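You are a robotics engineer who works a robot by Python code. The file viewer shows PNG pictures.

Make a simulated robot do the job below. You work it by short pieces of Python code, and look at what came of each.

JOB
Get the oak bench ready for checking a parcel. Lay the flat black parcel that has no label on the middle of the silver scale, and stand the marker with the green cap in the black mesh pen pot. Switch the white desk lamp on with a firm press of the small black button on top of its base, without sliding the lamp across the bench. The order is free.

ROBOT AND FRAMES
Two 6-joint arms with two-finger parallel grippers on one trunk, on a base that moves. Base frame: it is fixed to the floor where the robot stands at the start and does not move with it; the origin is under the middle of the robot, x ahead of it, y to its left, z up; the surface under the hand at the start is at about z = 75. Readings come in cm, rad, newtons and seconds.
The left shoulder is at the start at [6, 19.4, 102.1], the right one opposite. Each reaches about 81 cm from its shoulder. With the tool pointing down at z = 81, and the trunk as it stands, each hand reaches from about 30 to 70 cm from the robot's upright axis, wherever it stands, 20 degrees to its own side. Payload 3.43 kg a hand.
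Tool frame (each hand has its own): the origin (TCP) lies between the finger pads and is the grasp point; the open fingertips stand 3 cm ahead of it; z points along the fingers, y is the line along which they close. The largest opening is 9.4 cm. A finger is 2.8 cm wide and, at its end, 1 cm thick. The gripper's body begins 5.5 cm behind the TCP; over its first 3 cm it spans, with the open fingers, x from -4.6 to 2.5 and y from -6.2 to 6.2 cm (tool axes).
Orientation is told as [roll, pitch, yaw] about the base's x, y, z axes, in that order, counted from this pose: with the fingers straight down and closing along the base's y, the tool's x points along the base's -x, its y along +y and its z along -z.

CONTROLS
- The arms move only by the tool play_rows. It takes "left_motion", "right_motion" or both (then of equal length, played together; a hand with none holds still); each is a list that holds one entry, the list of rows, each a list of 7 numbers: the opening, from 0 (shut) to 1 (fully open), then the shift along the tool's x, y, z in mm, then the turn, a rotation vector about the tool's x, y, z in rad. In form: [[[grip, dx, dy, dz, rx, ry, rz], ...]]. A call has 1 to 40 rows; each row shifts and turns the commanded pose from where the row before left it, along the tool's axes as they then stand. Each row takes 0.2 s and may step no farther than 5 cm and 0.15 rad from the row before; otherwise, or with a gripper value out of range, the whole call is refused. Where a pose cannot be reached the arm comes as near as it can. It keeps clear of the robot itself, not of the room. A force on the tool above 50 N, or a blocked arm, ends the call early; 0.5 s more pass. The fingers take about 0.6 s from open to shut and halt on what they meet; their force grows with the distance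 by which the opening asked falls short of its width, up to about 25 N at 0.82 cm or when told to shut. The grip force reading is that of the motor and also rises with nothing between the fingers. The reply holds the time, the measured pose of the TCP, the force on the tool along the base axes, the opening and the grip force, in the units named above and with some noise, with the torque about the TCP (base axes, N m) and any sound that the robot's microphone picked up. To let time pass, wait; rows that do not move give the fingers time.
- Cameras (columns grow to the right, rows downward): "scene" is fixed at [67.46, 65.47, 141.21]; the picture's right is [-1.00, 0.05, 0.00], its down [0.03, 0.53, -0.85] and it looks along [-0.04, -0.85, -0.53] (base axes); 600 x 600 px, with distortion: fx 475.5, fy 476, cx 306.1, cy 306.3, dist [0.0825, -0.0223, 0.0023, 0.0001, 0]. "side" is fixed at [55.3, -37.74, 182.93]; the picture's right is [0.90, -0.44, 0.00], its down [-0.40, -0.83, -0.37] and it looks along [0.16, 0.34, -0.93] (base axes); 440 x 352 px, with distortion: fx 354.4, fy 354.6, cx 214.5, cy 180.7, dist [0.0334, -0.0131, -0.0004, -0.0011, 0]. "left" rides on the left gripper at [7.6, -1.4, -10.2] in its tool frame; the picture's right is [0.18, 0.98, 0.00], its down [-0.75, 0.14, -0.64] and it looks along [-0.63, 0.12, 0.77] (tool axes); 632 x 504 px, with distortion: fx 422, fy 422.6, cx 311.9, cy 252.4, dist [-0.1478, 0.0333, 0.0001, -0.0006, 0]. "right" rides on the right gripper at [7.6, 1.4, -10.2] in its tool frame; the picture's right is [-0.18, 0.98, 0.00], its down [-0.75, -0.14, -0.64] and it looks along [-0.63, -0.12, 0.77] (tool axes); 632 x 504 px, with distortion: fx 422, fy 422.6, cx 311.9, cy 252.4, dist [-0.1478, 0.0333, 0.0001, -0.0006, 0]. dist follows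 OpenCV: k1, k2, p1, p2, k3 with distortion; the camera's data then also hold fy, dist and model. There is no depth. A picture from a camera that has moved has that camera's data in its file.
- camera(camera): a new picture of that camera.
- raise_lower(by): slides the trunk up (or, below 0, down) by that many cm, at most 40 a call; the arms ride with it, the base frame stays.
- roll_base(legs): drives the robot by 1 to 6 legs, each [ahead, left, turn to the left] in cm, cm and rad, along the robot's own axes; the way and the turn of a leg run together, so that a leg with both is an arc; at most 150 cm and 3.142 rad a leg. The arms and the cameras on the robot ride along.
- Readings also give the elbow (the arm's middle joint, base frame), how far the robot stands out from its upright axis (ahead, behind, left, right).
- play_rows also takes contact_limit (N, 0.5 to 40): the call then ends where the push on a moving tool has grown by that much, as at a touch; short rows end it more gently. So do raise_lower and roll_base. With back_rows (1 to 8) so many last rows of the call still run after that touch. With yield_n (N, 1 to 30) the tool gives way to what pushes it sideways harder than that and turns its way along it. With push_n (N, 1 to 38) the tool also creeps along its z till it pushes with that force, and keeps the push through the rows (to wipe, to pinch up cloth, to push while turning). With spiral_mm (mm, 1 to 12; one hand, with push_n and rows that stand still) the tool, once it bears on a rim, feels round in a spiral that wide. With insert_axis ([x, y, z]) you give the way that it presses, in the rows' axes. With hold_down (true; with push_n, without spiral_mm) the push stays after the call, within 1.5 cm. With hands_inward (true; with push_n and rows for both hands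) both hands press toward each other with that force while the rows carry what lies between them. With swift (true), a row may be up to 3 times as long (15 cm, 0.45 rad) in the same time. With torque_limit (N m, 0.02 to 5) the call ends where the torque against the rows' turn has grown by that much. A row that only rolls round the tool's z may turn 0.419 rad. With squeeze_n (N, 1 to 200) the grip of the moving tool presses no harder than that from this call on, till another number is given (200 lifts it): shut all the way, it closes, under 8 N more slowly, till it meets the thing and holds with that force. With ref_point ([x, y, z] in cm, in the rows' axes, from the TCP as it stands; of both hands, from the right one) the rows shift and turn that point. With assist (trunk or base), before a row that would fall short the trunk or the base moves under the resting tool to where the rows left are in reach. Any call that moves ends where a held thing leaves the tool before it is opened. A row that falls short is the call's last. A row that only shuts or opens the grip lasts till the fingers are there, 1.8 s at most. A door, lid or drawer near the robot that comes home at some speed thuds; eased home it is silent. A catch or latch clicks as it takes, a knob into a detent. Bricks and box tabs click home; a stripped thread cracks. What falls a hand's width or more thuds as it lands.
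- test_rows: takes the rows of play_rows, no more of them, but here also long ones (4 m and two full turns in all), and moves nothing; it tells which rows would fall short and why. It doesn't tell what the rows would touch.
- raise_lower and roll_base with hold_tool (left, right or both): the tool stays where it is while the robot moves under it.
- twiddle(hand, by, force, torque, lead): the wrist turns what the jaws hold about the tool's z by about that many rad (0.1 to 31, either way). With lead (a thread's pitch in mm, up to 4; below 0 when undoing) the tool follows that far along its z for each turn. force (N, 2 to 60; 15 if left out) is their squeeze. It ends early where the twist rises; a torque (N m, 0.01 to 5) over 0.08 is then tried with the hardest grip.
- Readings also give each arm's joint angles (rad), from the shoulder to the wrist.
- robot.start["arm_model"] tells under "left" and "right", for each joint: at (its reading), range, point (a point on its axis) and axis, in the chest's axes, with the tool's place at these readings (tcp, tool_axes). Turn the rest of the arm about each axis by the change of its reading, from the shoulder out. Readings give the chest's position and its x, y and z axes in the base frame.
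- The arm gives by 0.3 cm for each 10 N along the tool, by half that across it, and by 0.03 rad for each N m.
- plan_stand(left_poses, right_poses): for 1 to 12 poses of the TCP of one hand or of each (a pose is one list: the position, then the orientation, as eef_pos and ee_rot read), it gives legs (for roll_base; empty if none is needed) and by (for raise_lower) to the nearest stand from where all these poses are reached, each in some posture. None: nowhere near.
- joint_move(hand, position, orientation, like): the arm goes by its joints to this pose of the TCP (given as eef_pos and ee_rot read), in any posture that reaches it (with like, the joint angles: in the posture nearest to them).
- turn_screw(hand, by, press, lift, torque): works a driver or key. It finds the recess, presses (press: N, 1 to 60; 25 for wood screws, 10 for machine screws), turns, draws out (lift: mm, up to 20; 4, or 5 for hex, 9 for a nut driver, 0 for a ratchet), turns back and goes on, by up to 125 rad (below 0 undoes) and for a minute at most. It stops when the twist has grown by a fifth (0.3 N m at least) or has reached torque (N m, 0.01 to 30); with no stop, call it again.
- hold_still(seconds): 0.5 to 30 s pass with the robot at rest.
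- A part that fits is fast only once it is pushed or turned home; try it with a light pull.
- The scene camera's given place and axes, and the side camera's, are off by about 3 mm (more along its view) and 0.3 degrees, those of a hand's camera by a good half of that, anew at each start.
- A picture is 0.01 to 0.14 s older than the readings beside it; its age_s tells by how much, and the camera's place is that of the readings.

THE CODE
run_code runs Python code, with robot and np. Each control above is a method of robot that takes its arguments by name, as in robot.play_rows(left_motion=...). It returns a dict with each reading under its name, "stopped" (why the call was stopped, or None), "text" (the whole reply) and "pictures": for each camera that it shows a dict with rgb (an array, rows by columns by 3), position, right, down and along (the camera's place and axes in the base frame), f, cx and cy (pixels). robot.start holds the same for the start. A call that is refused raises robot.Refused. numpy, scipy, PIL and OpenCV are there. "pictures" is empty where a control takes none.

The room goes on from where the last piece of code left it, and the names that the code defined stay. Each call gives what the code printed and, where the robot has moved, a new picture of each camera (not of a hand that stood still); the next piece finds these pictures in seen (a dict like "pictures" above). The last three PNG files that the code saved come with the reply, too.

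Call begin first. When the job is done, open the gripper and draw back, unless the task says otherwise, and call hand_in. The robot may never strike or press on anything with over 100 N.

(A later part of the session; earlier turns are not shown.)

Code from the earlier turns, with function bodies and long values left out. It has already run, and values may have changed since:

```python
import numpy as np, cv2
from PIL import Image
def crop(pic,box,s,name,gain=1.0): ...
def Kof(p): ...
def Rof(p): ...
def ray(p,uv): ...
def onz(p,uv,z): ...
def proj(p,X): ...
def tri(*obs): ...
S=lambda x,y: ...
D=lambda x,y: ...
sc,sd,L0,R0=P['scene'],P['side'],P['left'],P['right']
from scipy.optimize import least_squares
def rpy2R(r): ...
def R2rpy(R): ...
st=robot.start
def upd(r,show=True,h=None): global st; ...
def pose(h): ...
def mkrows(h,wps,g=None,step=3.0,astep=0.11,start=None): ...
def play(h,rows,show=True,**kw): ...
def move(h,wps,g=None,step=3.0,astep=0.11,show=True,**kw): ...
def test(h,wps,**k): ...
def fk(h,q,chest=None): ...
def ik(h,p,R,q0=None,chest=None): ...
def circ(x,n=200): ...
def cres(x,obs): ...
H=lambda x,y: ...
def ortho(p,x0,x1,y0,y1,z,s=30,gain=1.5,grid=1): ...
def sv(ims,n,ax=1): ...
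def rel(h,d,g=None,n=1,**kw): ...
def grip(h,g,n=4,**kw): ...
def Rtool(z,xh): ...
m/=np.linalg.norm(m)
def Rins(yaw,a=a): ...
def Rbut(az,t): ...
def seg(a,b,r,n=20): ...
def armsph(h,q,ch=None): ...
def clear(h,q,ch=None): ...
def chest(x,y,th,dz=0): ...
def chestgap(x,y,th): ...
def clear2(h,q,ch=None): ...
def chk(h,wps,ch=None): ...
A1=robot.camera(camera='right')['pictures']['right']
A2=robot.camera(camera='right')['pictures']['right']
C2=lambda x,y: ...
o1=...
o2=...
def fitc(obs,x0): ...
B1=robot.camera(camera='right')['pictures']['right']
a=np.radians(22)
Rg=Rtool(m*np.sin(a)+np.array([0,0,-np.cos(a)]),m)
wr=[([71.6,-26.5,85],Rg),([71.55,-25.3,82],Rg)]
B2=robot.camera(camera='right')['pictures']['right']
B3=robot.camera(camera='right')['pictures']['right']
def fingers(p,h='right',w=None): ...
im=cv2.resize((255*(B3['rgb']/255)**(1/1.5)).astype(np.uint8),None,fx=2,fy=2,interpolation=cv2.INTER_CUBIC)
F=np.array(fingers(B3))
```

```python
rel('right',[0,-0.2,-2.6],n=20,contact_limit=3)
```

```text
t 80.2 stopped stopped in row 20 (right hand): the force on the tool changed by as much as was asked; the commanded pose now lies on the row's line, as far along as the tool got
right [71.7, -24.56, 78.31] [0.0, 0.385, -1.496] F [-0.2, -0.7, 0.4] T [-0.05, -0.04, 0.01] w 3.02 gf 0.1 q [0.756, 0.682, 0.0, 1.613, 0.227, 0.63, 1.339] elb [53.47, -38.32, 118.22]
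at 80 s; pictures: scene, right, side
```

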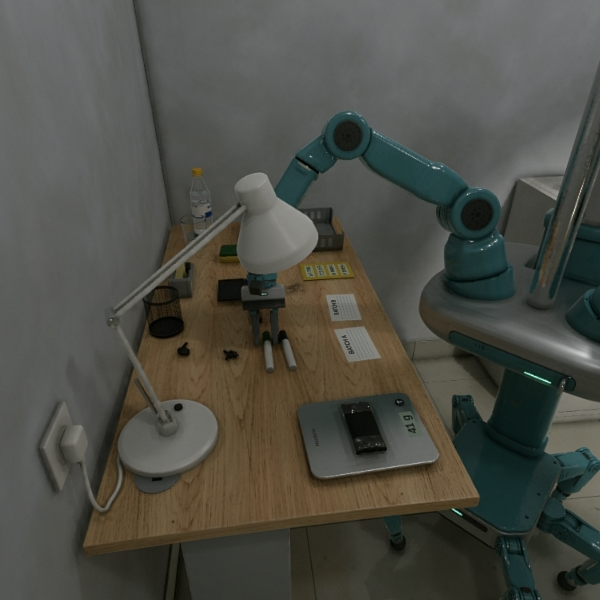

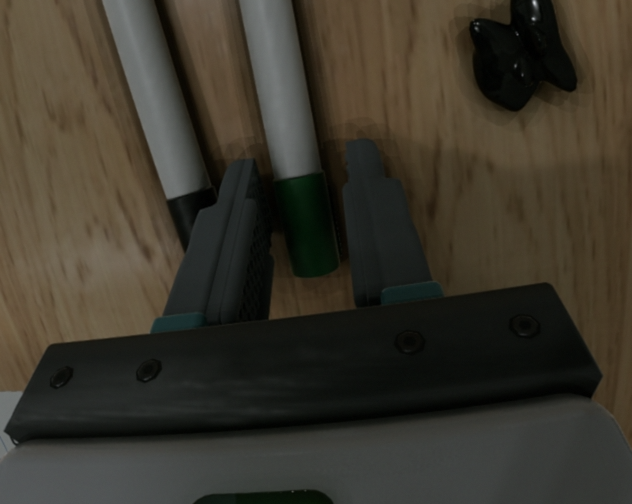

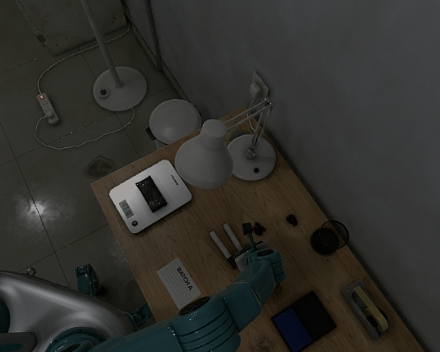

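```python
rel('right',[-0.15,0,0.1])
grip('right',0.0,n=7,squeeze_n=22)
tg,Rgm=pose('right')
if 1.4<st['right_grip_width']<2.5:
    rel('right',[0,0,4],n=6)
crop(robot.camera(camera='scene')['pictures']['scene'],(210,250,330,390),7,'b.png',1.5)
```

```text
t 81.6 stopped None
right [71.41, -24.58, 78.43] [0.0, 0.385, -1.496] F [0.6, -0.2, 0.1] T [-0.01, 0.03, -0.02] w 3.02 gf 0.0 q [0.756, 0.674, 0.0, 1.628, 0.229, 0.623, 1.335] elb [53.26, -38.12, 118.05]
t 83.7 stopped None
right [71.4, -24.55, 78.48] [0.003, 0.385, -1.5] F [-0.7, -0.3, 1.3] T [0.01, -0.03, 0.0] w 1.82 gf 19.4 q [0.756, 0.672, 0.0, 1.63, 0.23, 0.621, 1.339] elb [53.38, -37.97, 118.35]
t 85.4 stopped None
right [71.29, -24.67, 82.45] [0.001, 0.385, -1.5] F [0.4, 0.9, -0.4] T [0.01, 0.04, 0.03] w 1.82 gf 18.7 q [0.733, 0.586, 0.0, 1.639, 0.199, 0.693, 1.395] elb [51.77, -38.32, 120.52]
at 86 s; pictures: scene, right, side, b.png
```

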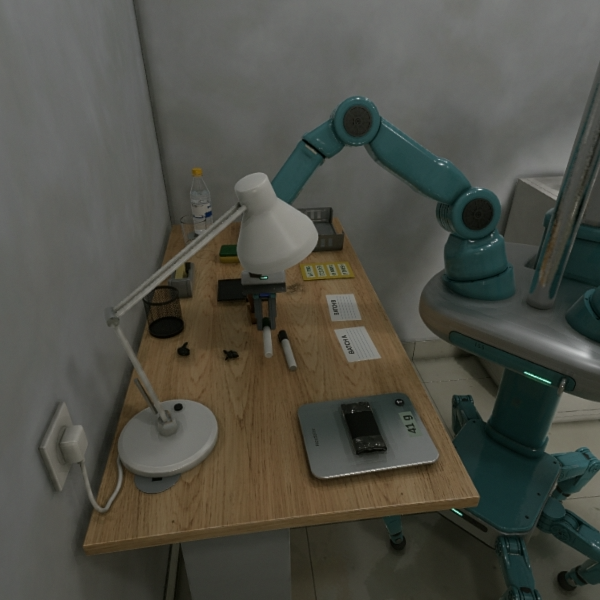

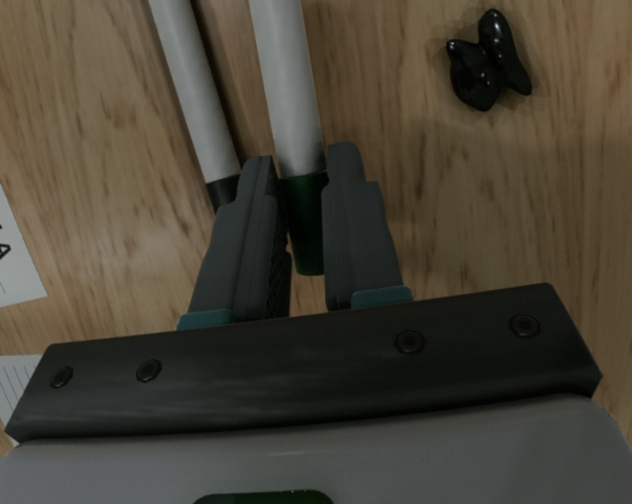

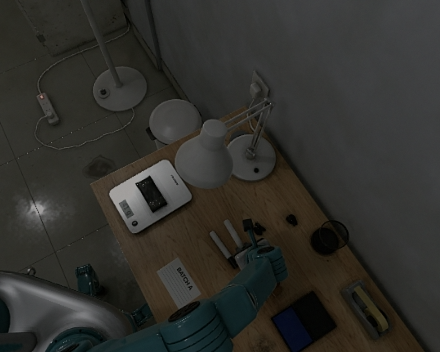

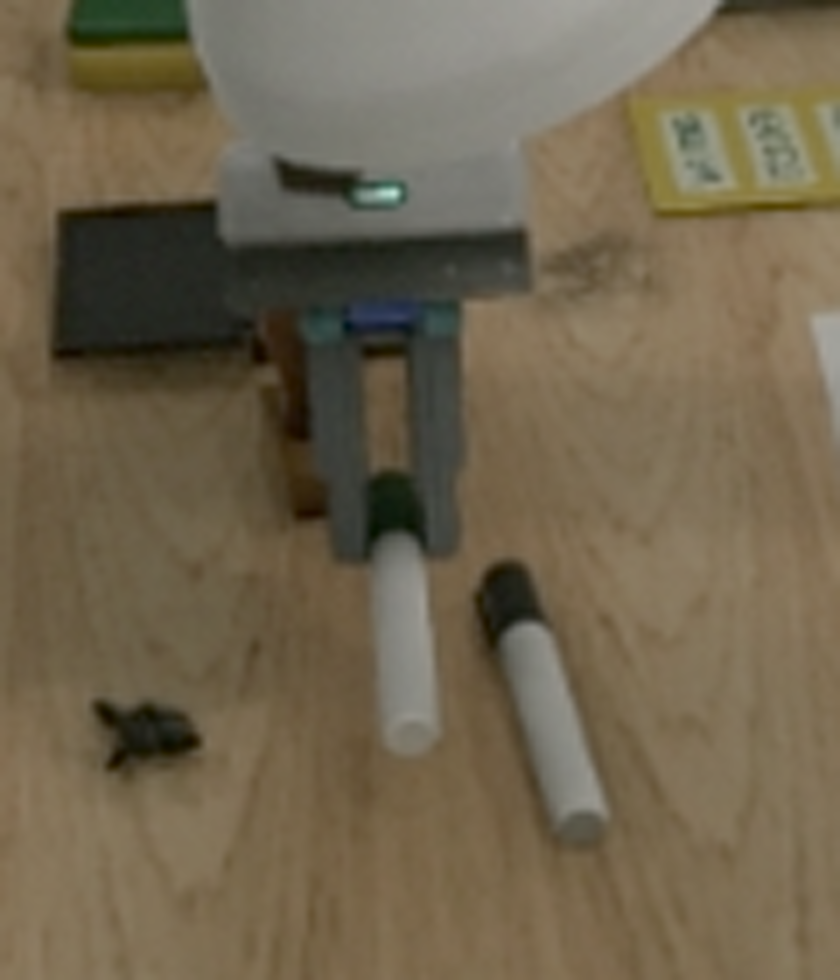

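```python
mb_t=Rgm.T@(np.array([70.62,-13.7,75.9])-tg); mc_t=Rgm.T@(np.array([71.55,-26.8,75.95])-tg); print(mb_t,mc_t)
pot=np.array([95.4,-31.8,75.0])
def inspose(yaw,zb,elev=np.radians(34),back=1.3):
    R=Rins(yaw,elev);hd=np.array([np.cos(yaw),np.sin(yaw),0])
    b=pot-hd*back;b[2]=zb
    return b-R@mb_t,R
for yaw in (-0.4,0,0.5,0.8,1.0):
    p1,Ri=inspose(yaw,88.5);p2,_=inspose(yaw,76)
    print(yaw,p1,p2,'cap',p2+Ri@mc_t)
    wp=[([72,-27,90],Rg),([76,-34,98],rpy2R([0,0,-0.7])),([82,-35,101],rpy2R([0,-0.45,yaw/2])),(p1,Ri),(p2,Ri)]
    chk('right',wp)
```

```text
[ 9.11 -0.03  6.48] [-3.04 -0.01  1.5 ]
-0.4 [ 93.96 -31.16  99.68] [ 93.96 -31.16  87.18] cap [ 96.67 -32.32  88.86]
lamp clearance (8.2, 20, 62) err 0.0 q end [ 0.61  0.87  0.    1.2  -1.81  0.65  1.93] max dq [0.02 0.06 0.   0.06 0.12 0.06 0.13] min q6 0.65
0 [ 93.83 -31.77  99.68] [ 93.83 -31.77  87.18] cap [ 96.77 -31.78  88.86]
lamp clearance (9.3, 31, 61) err 0.0 q end [ 0.74  0.77  0.    1.36 -2.47  0.28  2.3 ] max dq [0.01 0.05 0.   0.04 0.31 0.09 0.3 ] min q6 0.23
0.5 [ 94.   -32.53  99.68] [ 94.   -32.53  87.18] cap [ 96.59 -31.13  88.86]
lamp clearance (9.3, 31, 61) err 0.0 q end [ 0.91  0.8   0.    1.19  1.4   0.37 -1.95] max dq [0.02 0.05 0.   0.06 0.18 0.07 0.19] min q6 0.37
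0.8 [ 94.28 -32.91  99.68] [ 94.28 -32.91  87.18] cap [ 96.34 -30.81  88.86]
lamp clearance (9.3, 31, 61) err 0.0 q end [ 0.98  0.94  0.    0.85  1.    0.75 -1.7 ] max dq [0.02 0.08 0.   0.13 0.12 0.06 0.13] min q6 0.7
1.0 [ 94.52 -33.11  99.68] [ 94.52 -33.11  87.18] cap [ 96.13 -30.64  88.86]
lamp clearance (9.3, 31, 61) err 0.72 q end [ 1.    1.22  0.    0.23  0.81  1.14 -1.51] max dq [0.02 0.14 0.   0.25 0.1  0.12 0.12] min q6 0.74
at 86 s; pictures: none, as the robot has not moved
```

```python
yaw=0.6
p1,Ri=inspose(yaw,88.5);p2,_=inspose(yaw,76)
hd=np.array([np.cos(yaw),np.sin(yaw),0])
wp=[([72,-27,90],Rg),([76,-34,98],rpy2R([0,0,-0.7])),([81,-37,101],rpy2R([0,-0.45,yaw/2])),(p1-hd*7+[0,0,1],Ri)]
chk('right',wp);test('right',wp)
move('right',wp,step=2,astep=0.08)
grip('right',0,n=2)
t,R=pose('right');s4=robot.camera(camera='scene')['pictures']['scene'];d4=robot.camera(camera='side')['pictures']['side']
def mark(p,X,box,s,gain=1.6):
    x0,y0,x1,y1=box;c=(255*(p['rgb'][y0:y1,x0:x1]/255)**(1/gain)).astype(np.uint8);c=cv2.resize(c,None,fx=s,fy=s,interpolation=cv2.INTER_CUBIC)
    for uv in proj(p,X): cv2.circle(c,tuple(((uv-[x0,y0]+.5)*s).astype(int)),3,(255,0,0),-1)
    return c
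X=[t+R@mb_t,t+R@mc_t];print(X)
sv([mark(s4,X,(120,170,270,350),5)],'a.png');sv([mark(d4,X,(240,170,390,320),5)],'b.png')
```

```text
lamp clearance (9.3, 31, 61) err 0.0 q end [ 0.98  0.43  0.    1.39  1.05  0.57 -1.64] max dq [0.02 0.04 0.   0.04 0.18 0.07 0.2 ] min q6 0.51
every row is in reach
t 93.6 stopped None
right [88.35, -36.62, 100.59] [-0.007, -0.983, 0.603] F [0.2, 0.0, -0.2] T [-0.01, -0.01, 0.04] w 1.82 gf 18.8 q [0.977, 0.431, 0.0, 1.388, 1.068, 0.569, -1.663] elb [48.5, -43.0, 122.9]
t 94.1 stopped None
right [88.35, -36.59, 100.59] [-0.008, -0.982, 0.603] F [-0.3, -0.1, -0.5] T [0.03, 0.0, -0.04] w 1.82 gf 18.9 q [0.977, 0.429, 0.0, 1.389, 1.066, 0.569, -1.662] elb [48.1, -43.33, 123.28]
[array([ 88.66, -36.47,  89.42]), array([ 90.78, -34.95, 102.29])]
at 94 s; pictures: scene, right, side, a.png, b.png
```

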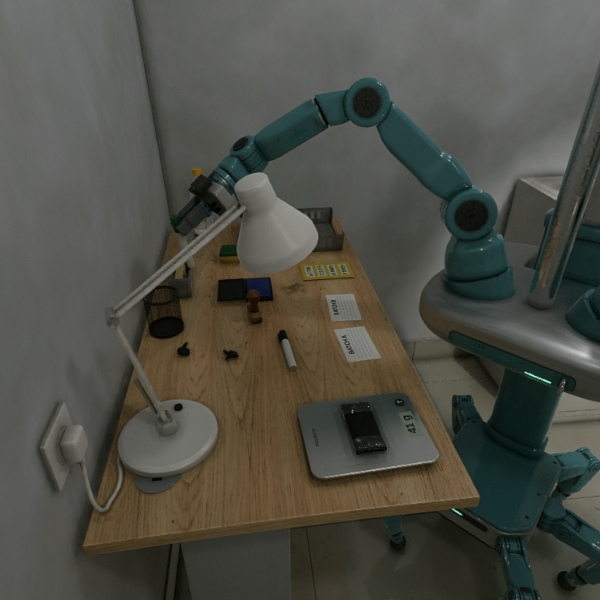

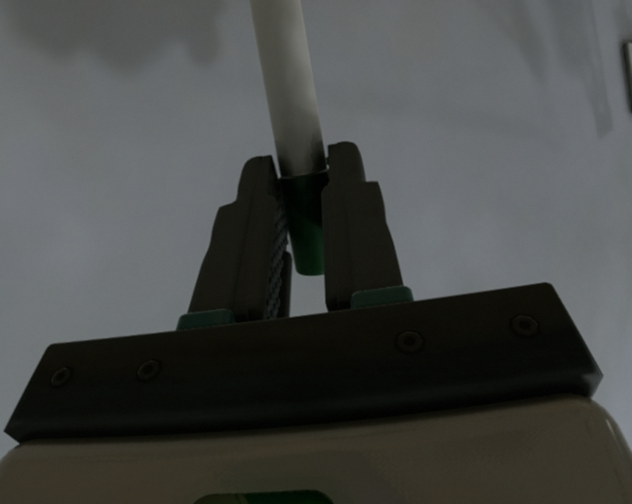

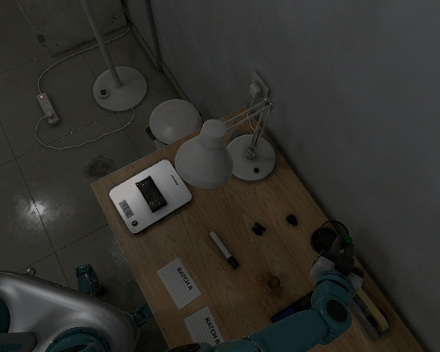

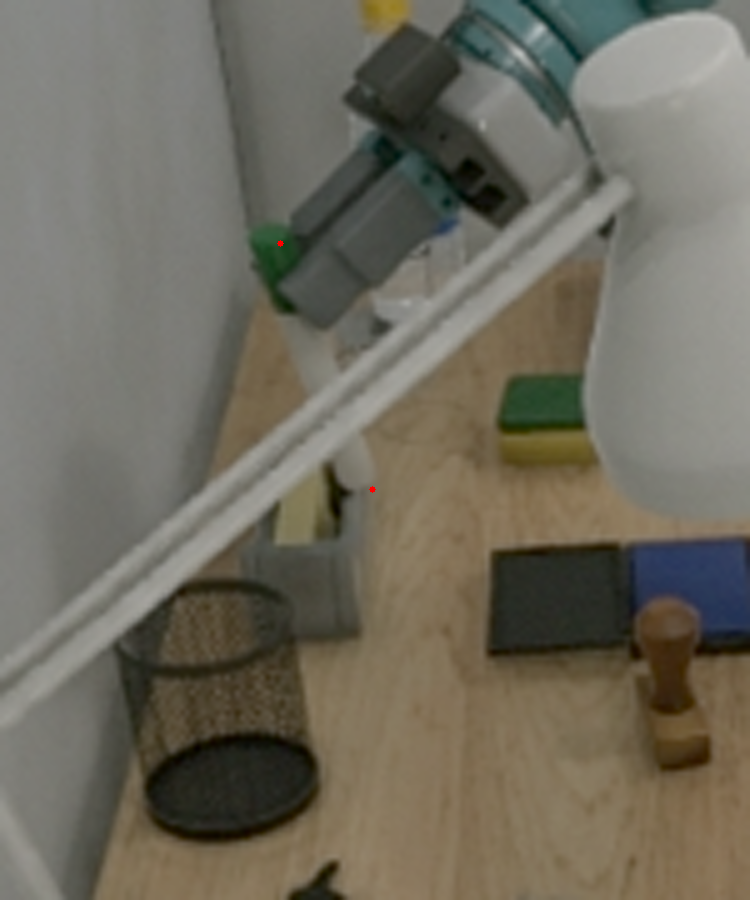

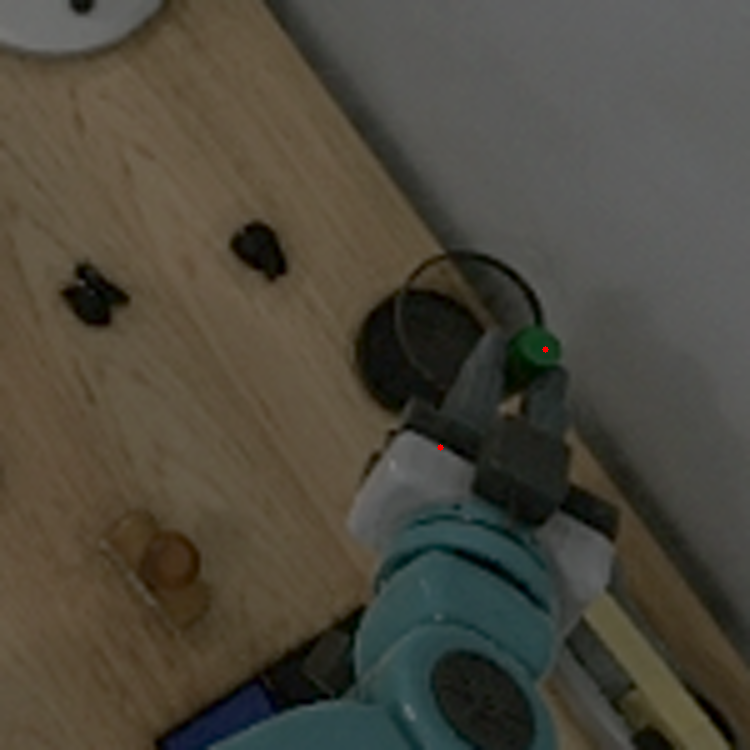

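```python
move('right',[(p1,Ri)],step=1.5)
p3,_=inspose(yaw,82)
move('right',[(p3,Ri)],step=0.5,contact_limit=3)
t,R=pose('right');s4=robot.camera(camera='scene')['pictures']['scene'];d4=robot.camera(camera='side')['pictures']['side']
X=[t+R@mb_t,t+R@mc_t];print(X)
sv([mark(s4,X,(120,200,270,350),5),mark(d4,X,(240,170,390,320),5)],'a.png')
```

```text
t 95.6 stopped None
right [94.14, -32.62, 99.63] [0.003, -0.97, 0.596] F [-0.5, -0.2, 0.9] T [-0.01, 0.01, -0.03] w 1.82 gf 18.2 q [0.881, 0.637, 0.0, 1.044, 0.808, 0.579, -1.337] elb [52.97, -41.18, 118.55]
t 98.7 stopped None
right [94.26, -32.64, 93.27] [-0.005, -0.981, 0.602] F [-0.3, -0.4, -0.1] T [0.0, 0.01, -0.02] w 1.81 gf 18.8 q [0.909, 0.724, 0.0, 1.108, 1.044, 0.508, -1.618] elb [54.16, -41.08, 115.98]
[array([ 94.55, -32.51,  82.09]), array([ 96.69, -31.  ,  94.96])]
at 99 s; pictures: scene, right, side, a.png
```

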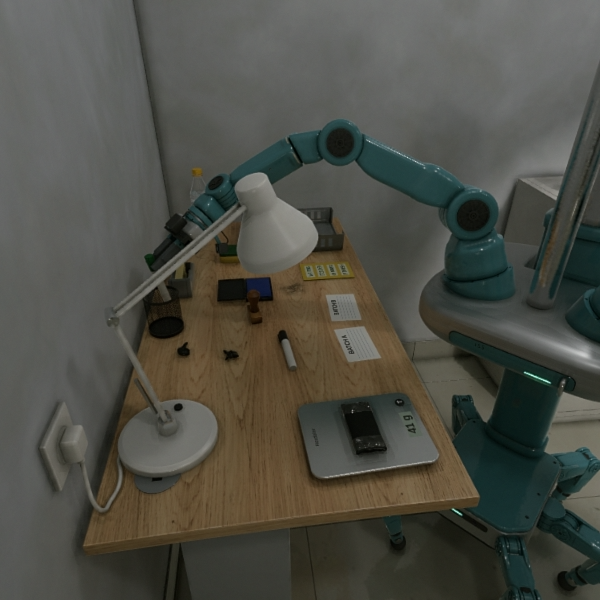

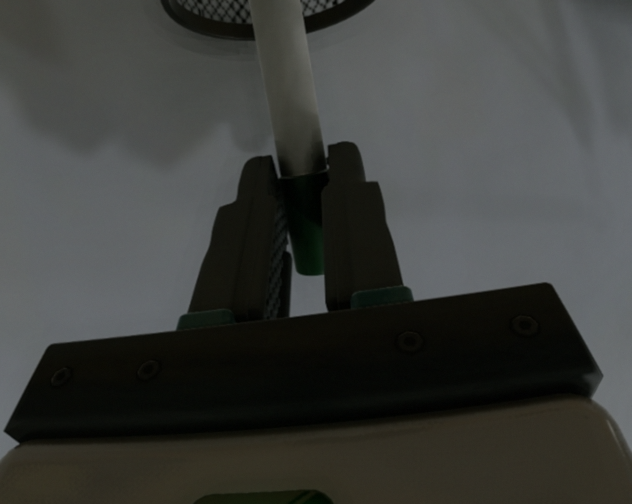

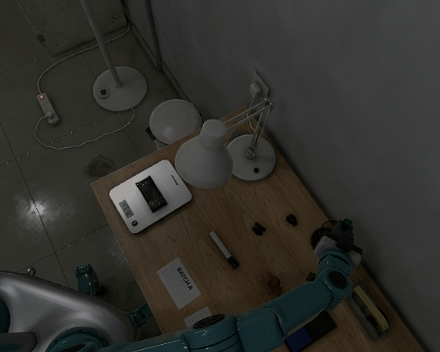

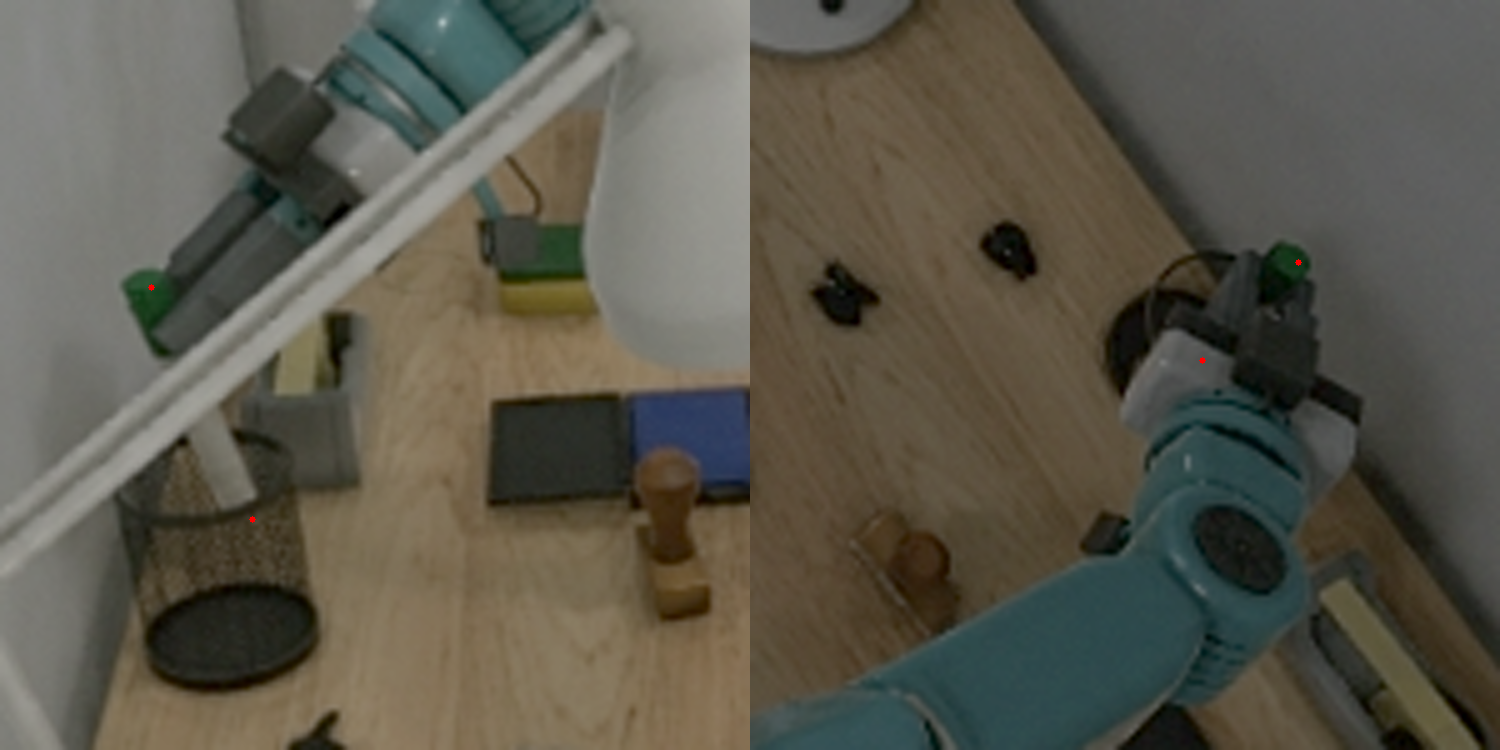

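```python
r=rel('right',[-0.4,-0.2,-4.5],n=10,contact_limit=2.5)
if not r['stopped']:
    r=rel('right',[0,0,-2.4],n=16,contact_limit=2.5)
t,R=pose('right');s4=robot.camera(camera='scene')['pictures']['scene'];d4=robot.camera(camera='side')['pictures']['side']
X=[t+R@mb_t,t+R@mc_t];print(X)
sv([mark(s4,X,(120,200,270,350),5),mark(d4,X,(240,170,390,320),5)],'a.png')
```

```text
t 101.2 stopped None
right [93.79, -32.85, 88.63] [-0.005, -0.979, 0.602] F [0.1, 0.3, 0.6] T [0.05, 0.0, 0.04] w 1.81 gf 18.6 q [0.932, 0.792, 0.0, 1.138, 1.216, 0.485, -1.822] elb [54.94, -41.51, 113.93]
t 105.0 stopped stopped in row 16 (right hand): the force on the tool changed by as much as was asked; the commanded pose now lies on the row's line, as far along as the tool got
right [93.81, -32.81, 86.8] [-0.005, -0.981, 0.604] F [0.0, -0.4, 0.1] T [0.02, -0.02, -0.02] w 1.81 gf 18.6 q [0.939, 0.827, 0.0, 1.134, 1.276, 0.482, -1.892] elb [55.48, -41.81, 112.97]
[array([ 94.1 , -32.68,  75.62]), array([ 96.24, -31.16,  88.49])]
at 105 s; pictures: scene, right, side, a.png
```

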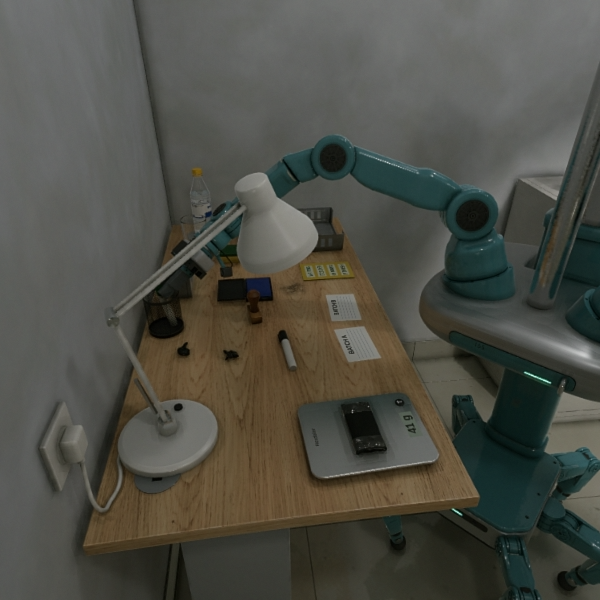

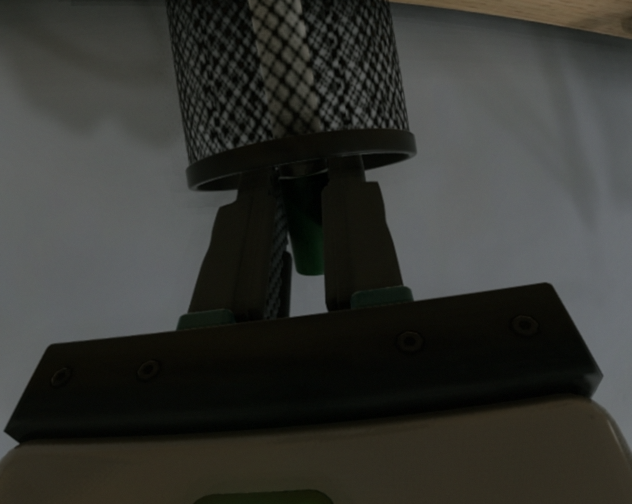

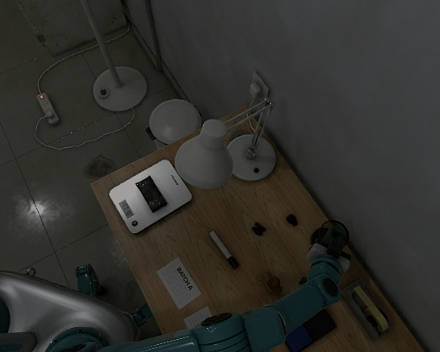

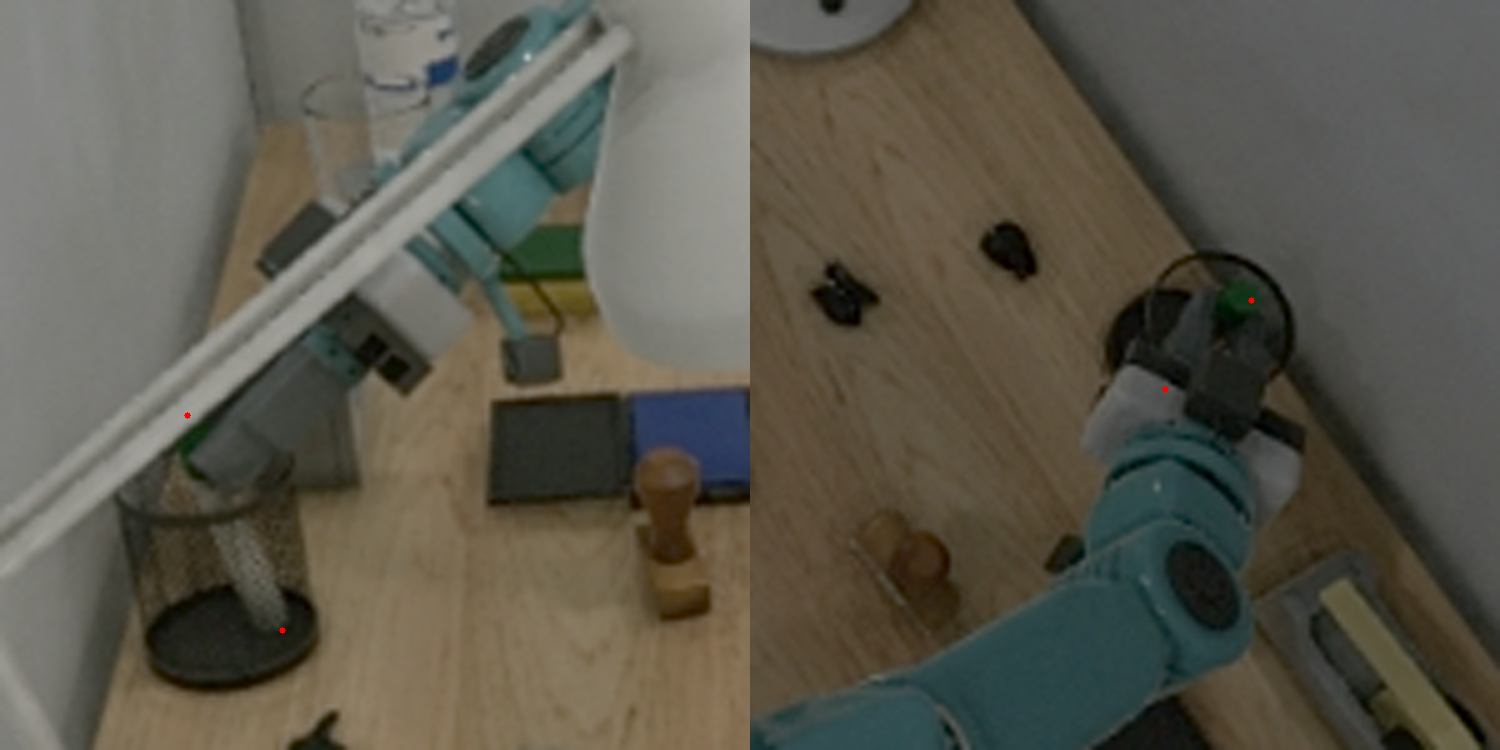

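```python
play('right',[[g,0,0,0,0,0,0] for g in (0.22,0.26,0.30,0.30,0.30,0.30,0.30)])
rel('right',list(-hd*1.5+[0,0,3]),n=6)
rel('right',list(-hd*7+[0,0,5]),n=6)
s4=robot.camera(camera='scene')['pictures']['scene'];d4=robot.camera(camera='side')['pictures']['side']
sv([mark(s4,[pot],(120,200,270,350),5),mark(d4,[pot],(240,170,390,320),5)],'a.png')
```

```text
t 106.7 stopped None
right [93.81, -32.8, 86.79] [-0.005, -0.981, 0.604] F [-0.3, 0.3, -0.4] T [-0.02, -0.05, -0.01] w 2.84 gf 0.0 q [0.939, 0.827, 0.0, 1.136, 1.278, 0.482, -1.892] elb [55.48, -41.81, 112.97]
t 108.6 stopped None
right [92.4, -33.63, 89.88] [-0.004, -0.98, 0.603] F [0.1, -0.5, -0.1] T [0.0, 0.0, 0.0] w 2.84 gf 0.1 q [0.948, 0.726, 0.0, 1.229, 1.264, 0.492, -1.88] elb [53.97, -42.14, 115.57]
t 110.2 stopped None
right [86.66, -37.66, 94.71] [-0.002, -0.98, 0.602] F [0.1, 0.1, 0.0] T [-0.01, -0.03, 0.0] w 2.84 gf 0.0 q [1.031, 0.476, 0.0, 1.52, 1.339, 0.555, -2.005] elb [49.21, -44.24, 121.63]
at 110 s; pictures: scene, right, side, a.png
```

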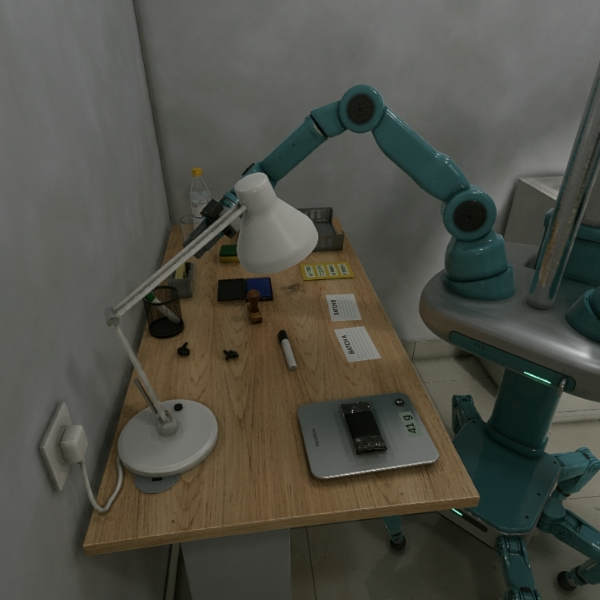

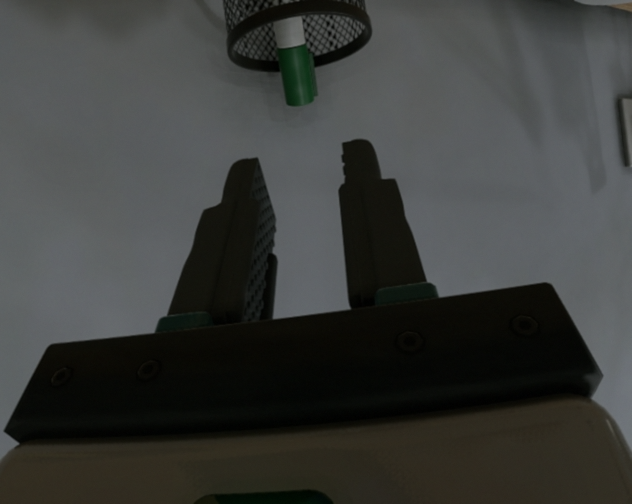

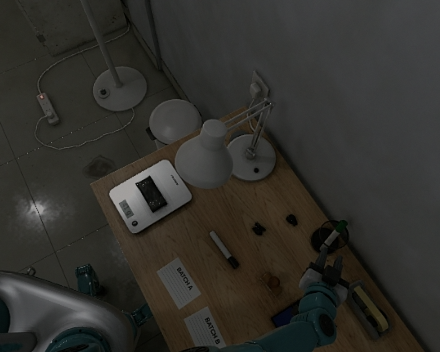

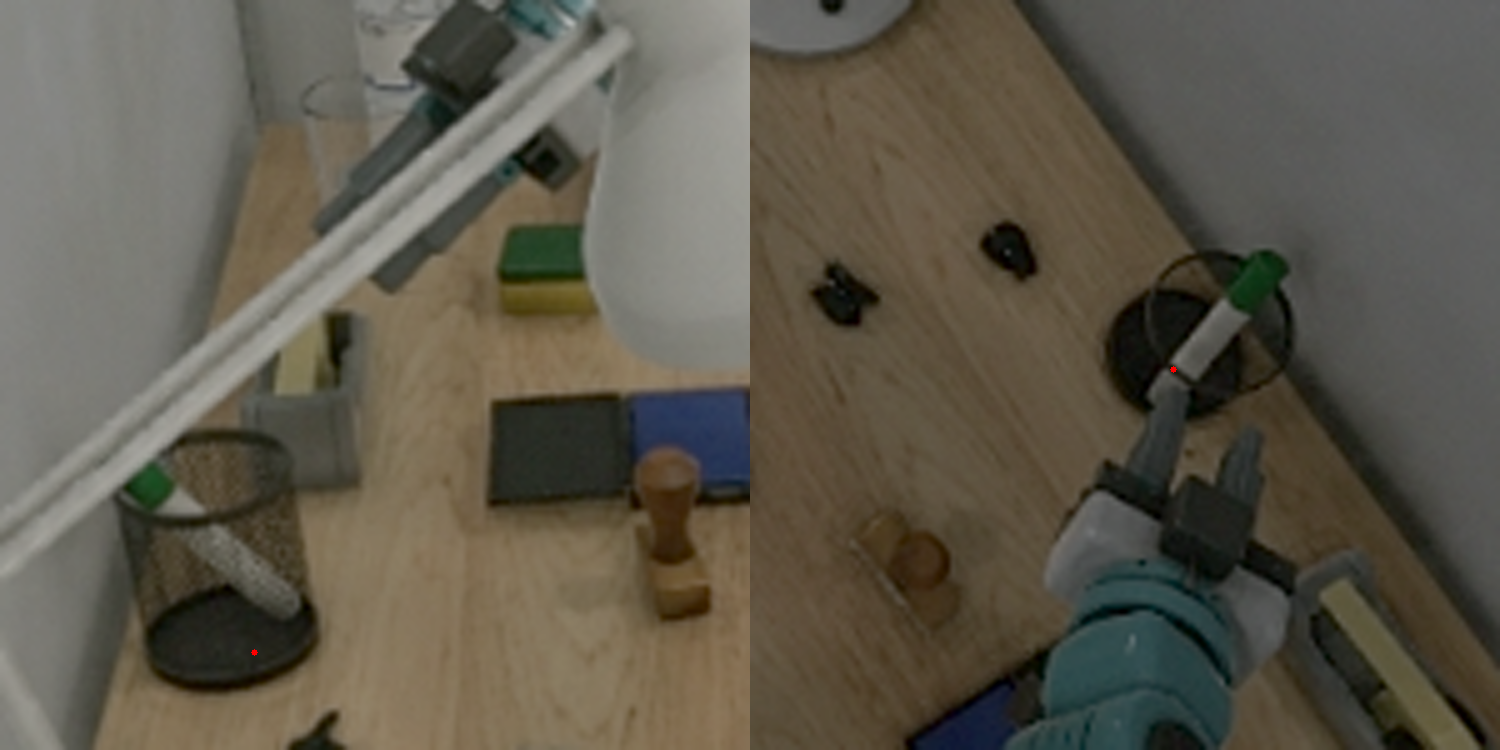

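```python
crop(d4,(0,250,200,352),5,'a.png',1.8);crop(s4,(380,220,600,440),4,'b.png',1.5)
o,d=ray(s4,(419,305));print([o+d*(y-o[1])/d[1] for y in (-22,-25,-28)])
for uv in [(100,302),(115,308),(128,316),(134,326)]: print([onz(d4,uv,z) for z in (80,85)])
print(st['chest position'],st['robot x, y, heading'])
btn=np.array([87.7,-2.2,77.5])
for x,dz in [(7.8,0),(7.8,-4),(10.3,0),(10.3,-4)]:
    ch=chest(x,-25.75,0.808,dz);print('stand',x,dz)
    for t in (25,30,35,40,45):
        best=None
        for az in range(20,100,10):
            R=Rbut(np.radians(az),np.radians(t));p=btn-R@[1.2,0,3]
            q,e=ik('right',p,R,[0.4,1,0,.8,0.2,.8,-0.9],ch)
            if e<0.01 and q[3]>0.5:
                c=clear2('right',q,ch)
                if best is None or c[0]>best[0][0]: best=(c,az,q)
        print('   ',t,best)
```

```text
[array([ 38.18, -22.  ,  86.3 ]), array([ 37.17, -25.  ,  84.42]), array([ 36.17, -28.  ,  82.54])]
[array([ 29.62, -18.98,  80.  ]), array([ 30.86, -19.89,  85.  ])]
[array([ 32.76, -22.24,  80.  ]), array([ 33.86, -22.99,  85.  ])]
[array([ 35.22, -25.69,  80.  ]), array([ 36.19, -26.28,  85.  ])]
[array([ 35.79, -28.73,  80.  ]), array([ 36.74, -29.17,  85.  ])]
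[7.71, -25.8, 102.15] [7.77, -25.64, 0.81]
stand 7.8 0
    25 None
    30 ((1.9, 15, 62), 40, array([ 0.36,  1.23,  0.  ,  0.58, -0.24,  0.7 , -0.21]))
    35 ((4.4, 14, 61), 60, array([ 0.43,  1.26,  0.  ,  0.52,  0.14,  0.76, -0.85]))
    40 ((5.2, 11, 59), 60, array([ 0.46,  1.17,  0.  ,  0.73,  0.31,  0.59, -1.02]))
    45 ((7.0, 28, 5), 70, array([ 0.51,  1.25,  0.  ,  0.58,  0.52,  0.75, -1.34]))
stand 7.8 -4
    25 None
    30 ((2.5, 15, 62), 40, array([ 0.34,  1.16,  0.  ,  0.6 , -0.24,  0.76, -0.2 ]))
    35 ((4.9, 15, 62), 60, array([ 0.41,  1.17,  0.  ,  0.56,  0.12,  0.8 , -0.81]))
    40 ((5.7, 15, 61), 60, array([ 0.44,  1.09,  0.  ,  0.76,  0.27,  0.63, -0.96]))
    45 ((7.0, 28, 5), 70, array([ 0.49,  1.15,  0.  ,  0.64,  0.49,  0.77, -1.29]))
stand 10.3 0
    25 ((1.1, 14, 61), 50, array([ 0.35,  1.22,  0.  ,  0.58, -0.17,  0.82, -0.41]))
    30 ((2.5, 14, 61), 60, array([ 0.4 ,  1.17,  0.  ,  0.69,  0.02,  0.73, -0.74]))
    35 ((4.3, 11, 60), 70, array([ 0.45,  1.18,  0.  ,  0.67,  0.24,  0.77, -1.09]))
    40 ((5.4, 11, 60), 70, array([ 0.47,  1.14,  0.  ,  0.8 ,  0.42,  0.66, -1.26]))
    45 ((7.0, 28, 5), 80, array([ 0.52,  1.24,  0.  ,  0.59,  0.55,  0.88, -1.49]))
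stand 10.3 -4
    25 ((1.8, 15, 63), 50, array([ 0.33,  1.15,  0.  ,  0.59, -0.17,  0.89, -0.4 ]))
    30 ((3.1, 14, 61), 60, array([ 0.38,  1.1 ,  0.  ,  0.71,  0.01,  0.79, -0.71]))
    35 ((5.0, 11, 60), 70, array([ 0.42,  1.11,  0.  ,  0.7 ,  0.22,  0.81, -1.05]))
    40 ((6.3, 28, 5), 80, array([ 0.47,  1.19,  0.  ,  0.53,  0.38,  0.98, -1.31]))
    45 ((7.0, 28, 5), 70, array([ 0.48,  1.03,  0.  ,  0.93,  0.58,  0.63, -1.4 ]))
at 110 s; pictures: a.png, b.png
```

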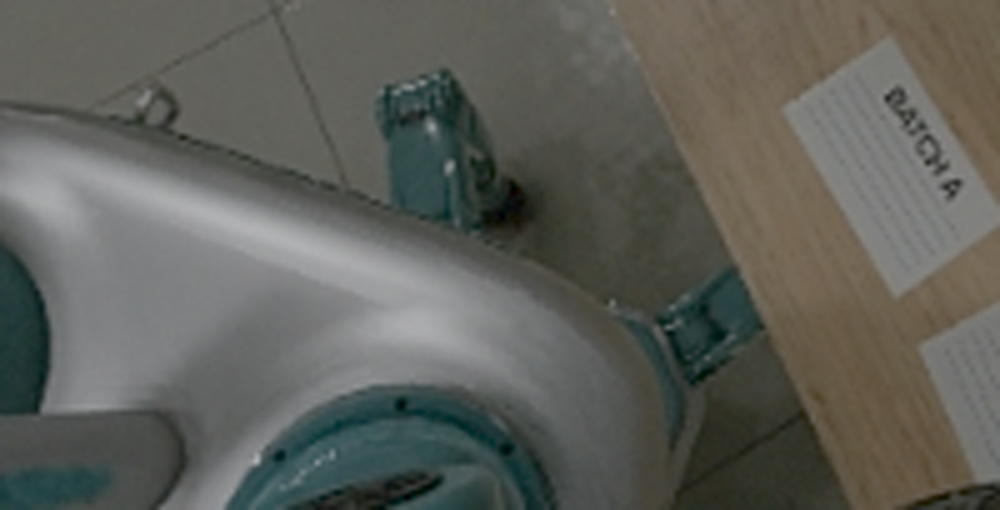

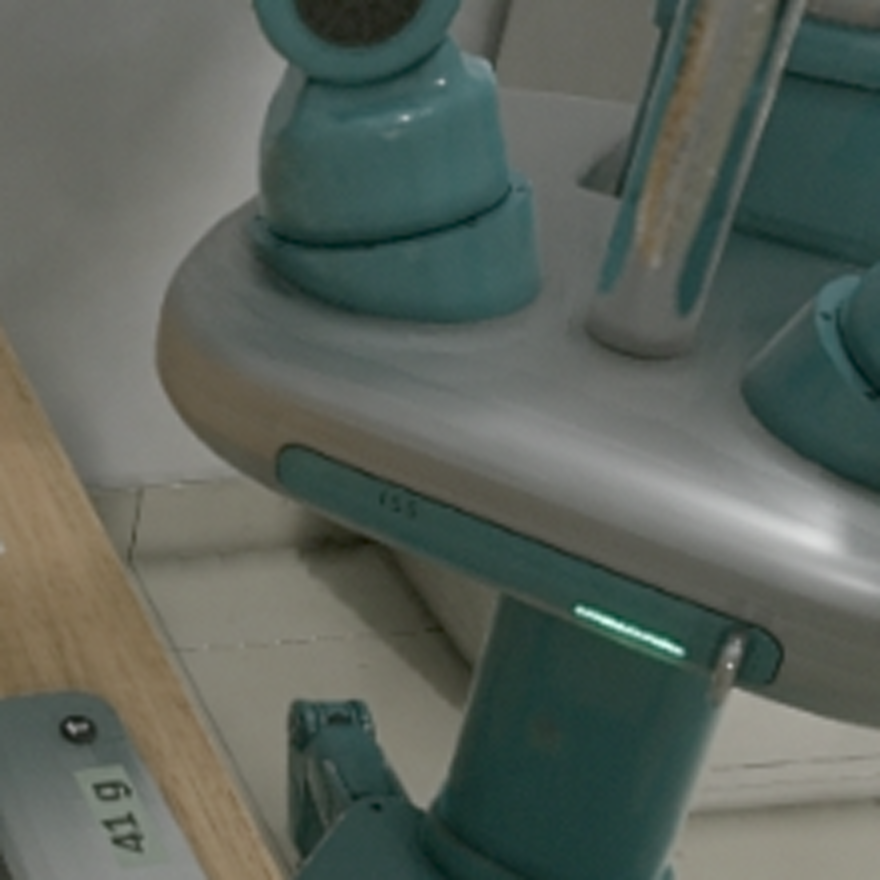

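```python
az=np.radians(60);hb=np.array([np.cos(az),np.sin(az),0]);Rb=Rbut(az,np.radians(38))
tip_t=np.array([1.25,0,3])
pb=btn-Rb@tip_t;print(pb)
wp=[([83,-30,94],Rbut(az,np.radians(42))),(pb+[-3,-12,5],Rb)]
chk('right',wp);chk('right',wp+[(pb+[0,0,1.5],Rb),(pb-[0,0,1],Rb)]);test('right',wp+[(pb+[0,0,1.5],Rb),(pb-[0,0,1],Rb)])
move('right',wp,g=0.0,step=2,astep=0.08)
grip('right',0,n=2)
K1=robot.camera(camera='right')['pictures']['right']
```

```text
[87.27 -2.95 80.63]
lamp clearance (10.7, 20, 62) err 0.0 q end [ 0.61  0.79  0.    1.25  0.48  0.53 -1.31] max dq [0.03 0.04 0.   0.03 0.11 0.05 0.07] min q6 0.53
lamp clearance (3.9, 15, 61) err 0.0 q end [ 0.46  1.23  0.    0.63  0.24  0.65 -0.95] max dq [0.03 0.08 0.   0.14 0.11 0.05 0.07] min q6 0.53
every row is in reach
t 113.9 stopped None
right [84.33, -14.93, 85.51] [0.003, -0.668, 1.048] F [0.1, -0.8, 0.6] T [0.0, 0.05, -0.02] w 0.0 gf 19.8 q [0.618, 0.789, 0.0, 1.248, 0.492, 0.538, -1.325] elb [54.82, -34.1, 116.03]
t 114.5 stopped None
right [84.29, -14.95, 85.56] [0.003, -0.67, 1.048] F [0.1, -0.4, -0.2] T [0.01, 0.01, 0.01] w 0.0 gf 19.9 q [0.618, 0.787, 0.0, 1.25, 0.494, 0.538, -1.326] elb [54.82, -34.1, 116.03]
at 114 s; pictures: scene, right, side
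```

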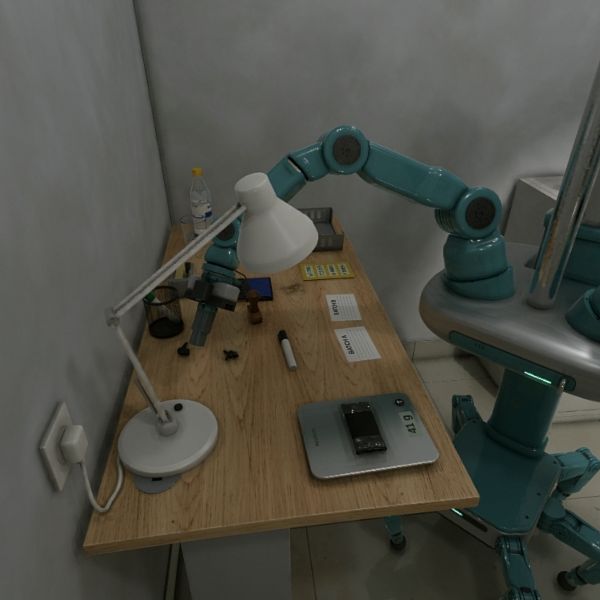

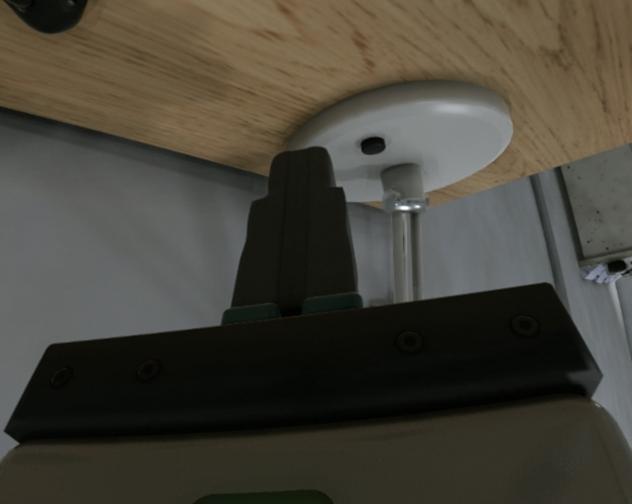

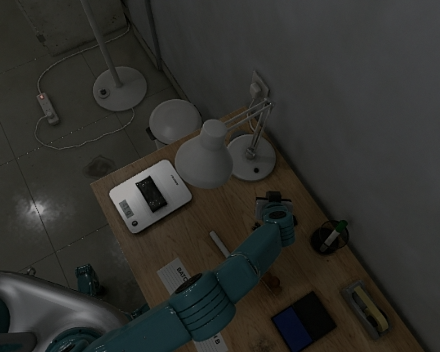

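```python
wp=[(pb+[-3.5,-4.5,2.6],Rb)]
chk('right',wp)
move('right',wp,step=1.2);grip('right',0,n=2)
K2=robot.camera(camera='right')['pictures']['right']
u1=proj(K1,btn)[0].astype(int);u2=proj(K2,btn)[0].astype(int);print(u1,u2)
b1=(u1[0]-40,u1[1]-40,u1[0]+40,u1[1]+40);b2=(u2[0]-40,u2[1]-40,u2[0]+40,u2[1]+40)
sv([mark(K1,[btn],b1,8,2.2),mark(K2,[btn],b2,8,2.2)],'a.png')
```

```text
lamp clearance (5.5, 16, 61) err 0.0 q end [ 0.49  0.92  0.    1.15  0.38  0.46 -1.13] max dq [0.03 0.04 0.   0.03 0.04 0.02 0.06] min q6 0.46
t 116.2 stopped None
right [83.65, -7.46, 83.38] [-0.001, -0.657, 1.05] F [-0.5, -0.4, 0.2] T [-0.04, 0.01, 0.01] w 0.0 gf 19.7 q [0.492, 0.906, 0.0, 1.159, 0.368, 0.464, -1.124] elb [55.57, -29.52, 113.68]
t 116.7 stopped None
right [83.65, -7.49, 83.39] [-0.001, -0.659, 1.05] F [-0.7, 0.1, 0.3] T [0.06, 0.02, 0.03] w 0.0 gf 19.7 q [0.492, 0.906, 0.0, 1.159, 0.37, 0.464, -1.127] elb [55.57, -29.52, 113.68]
[379 151] [302 152]
at 117 s; pictures: scene, right, side, a.png
```

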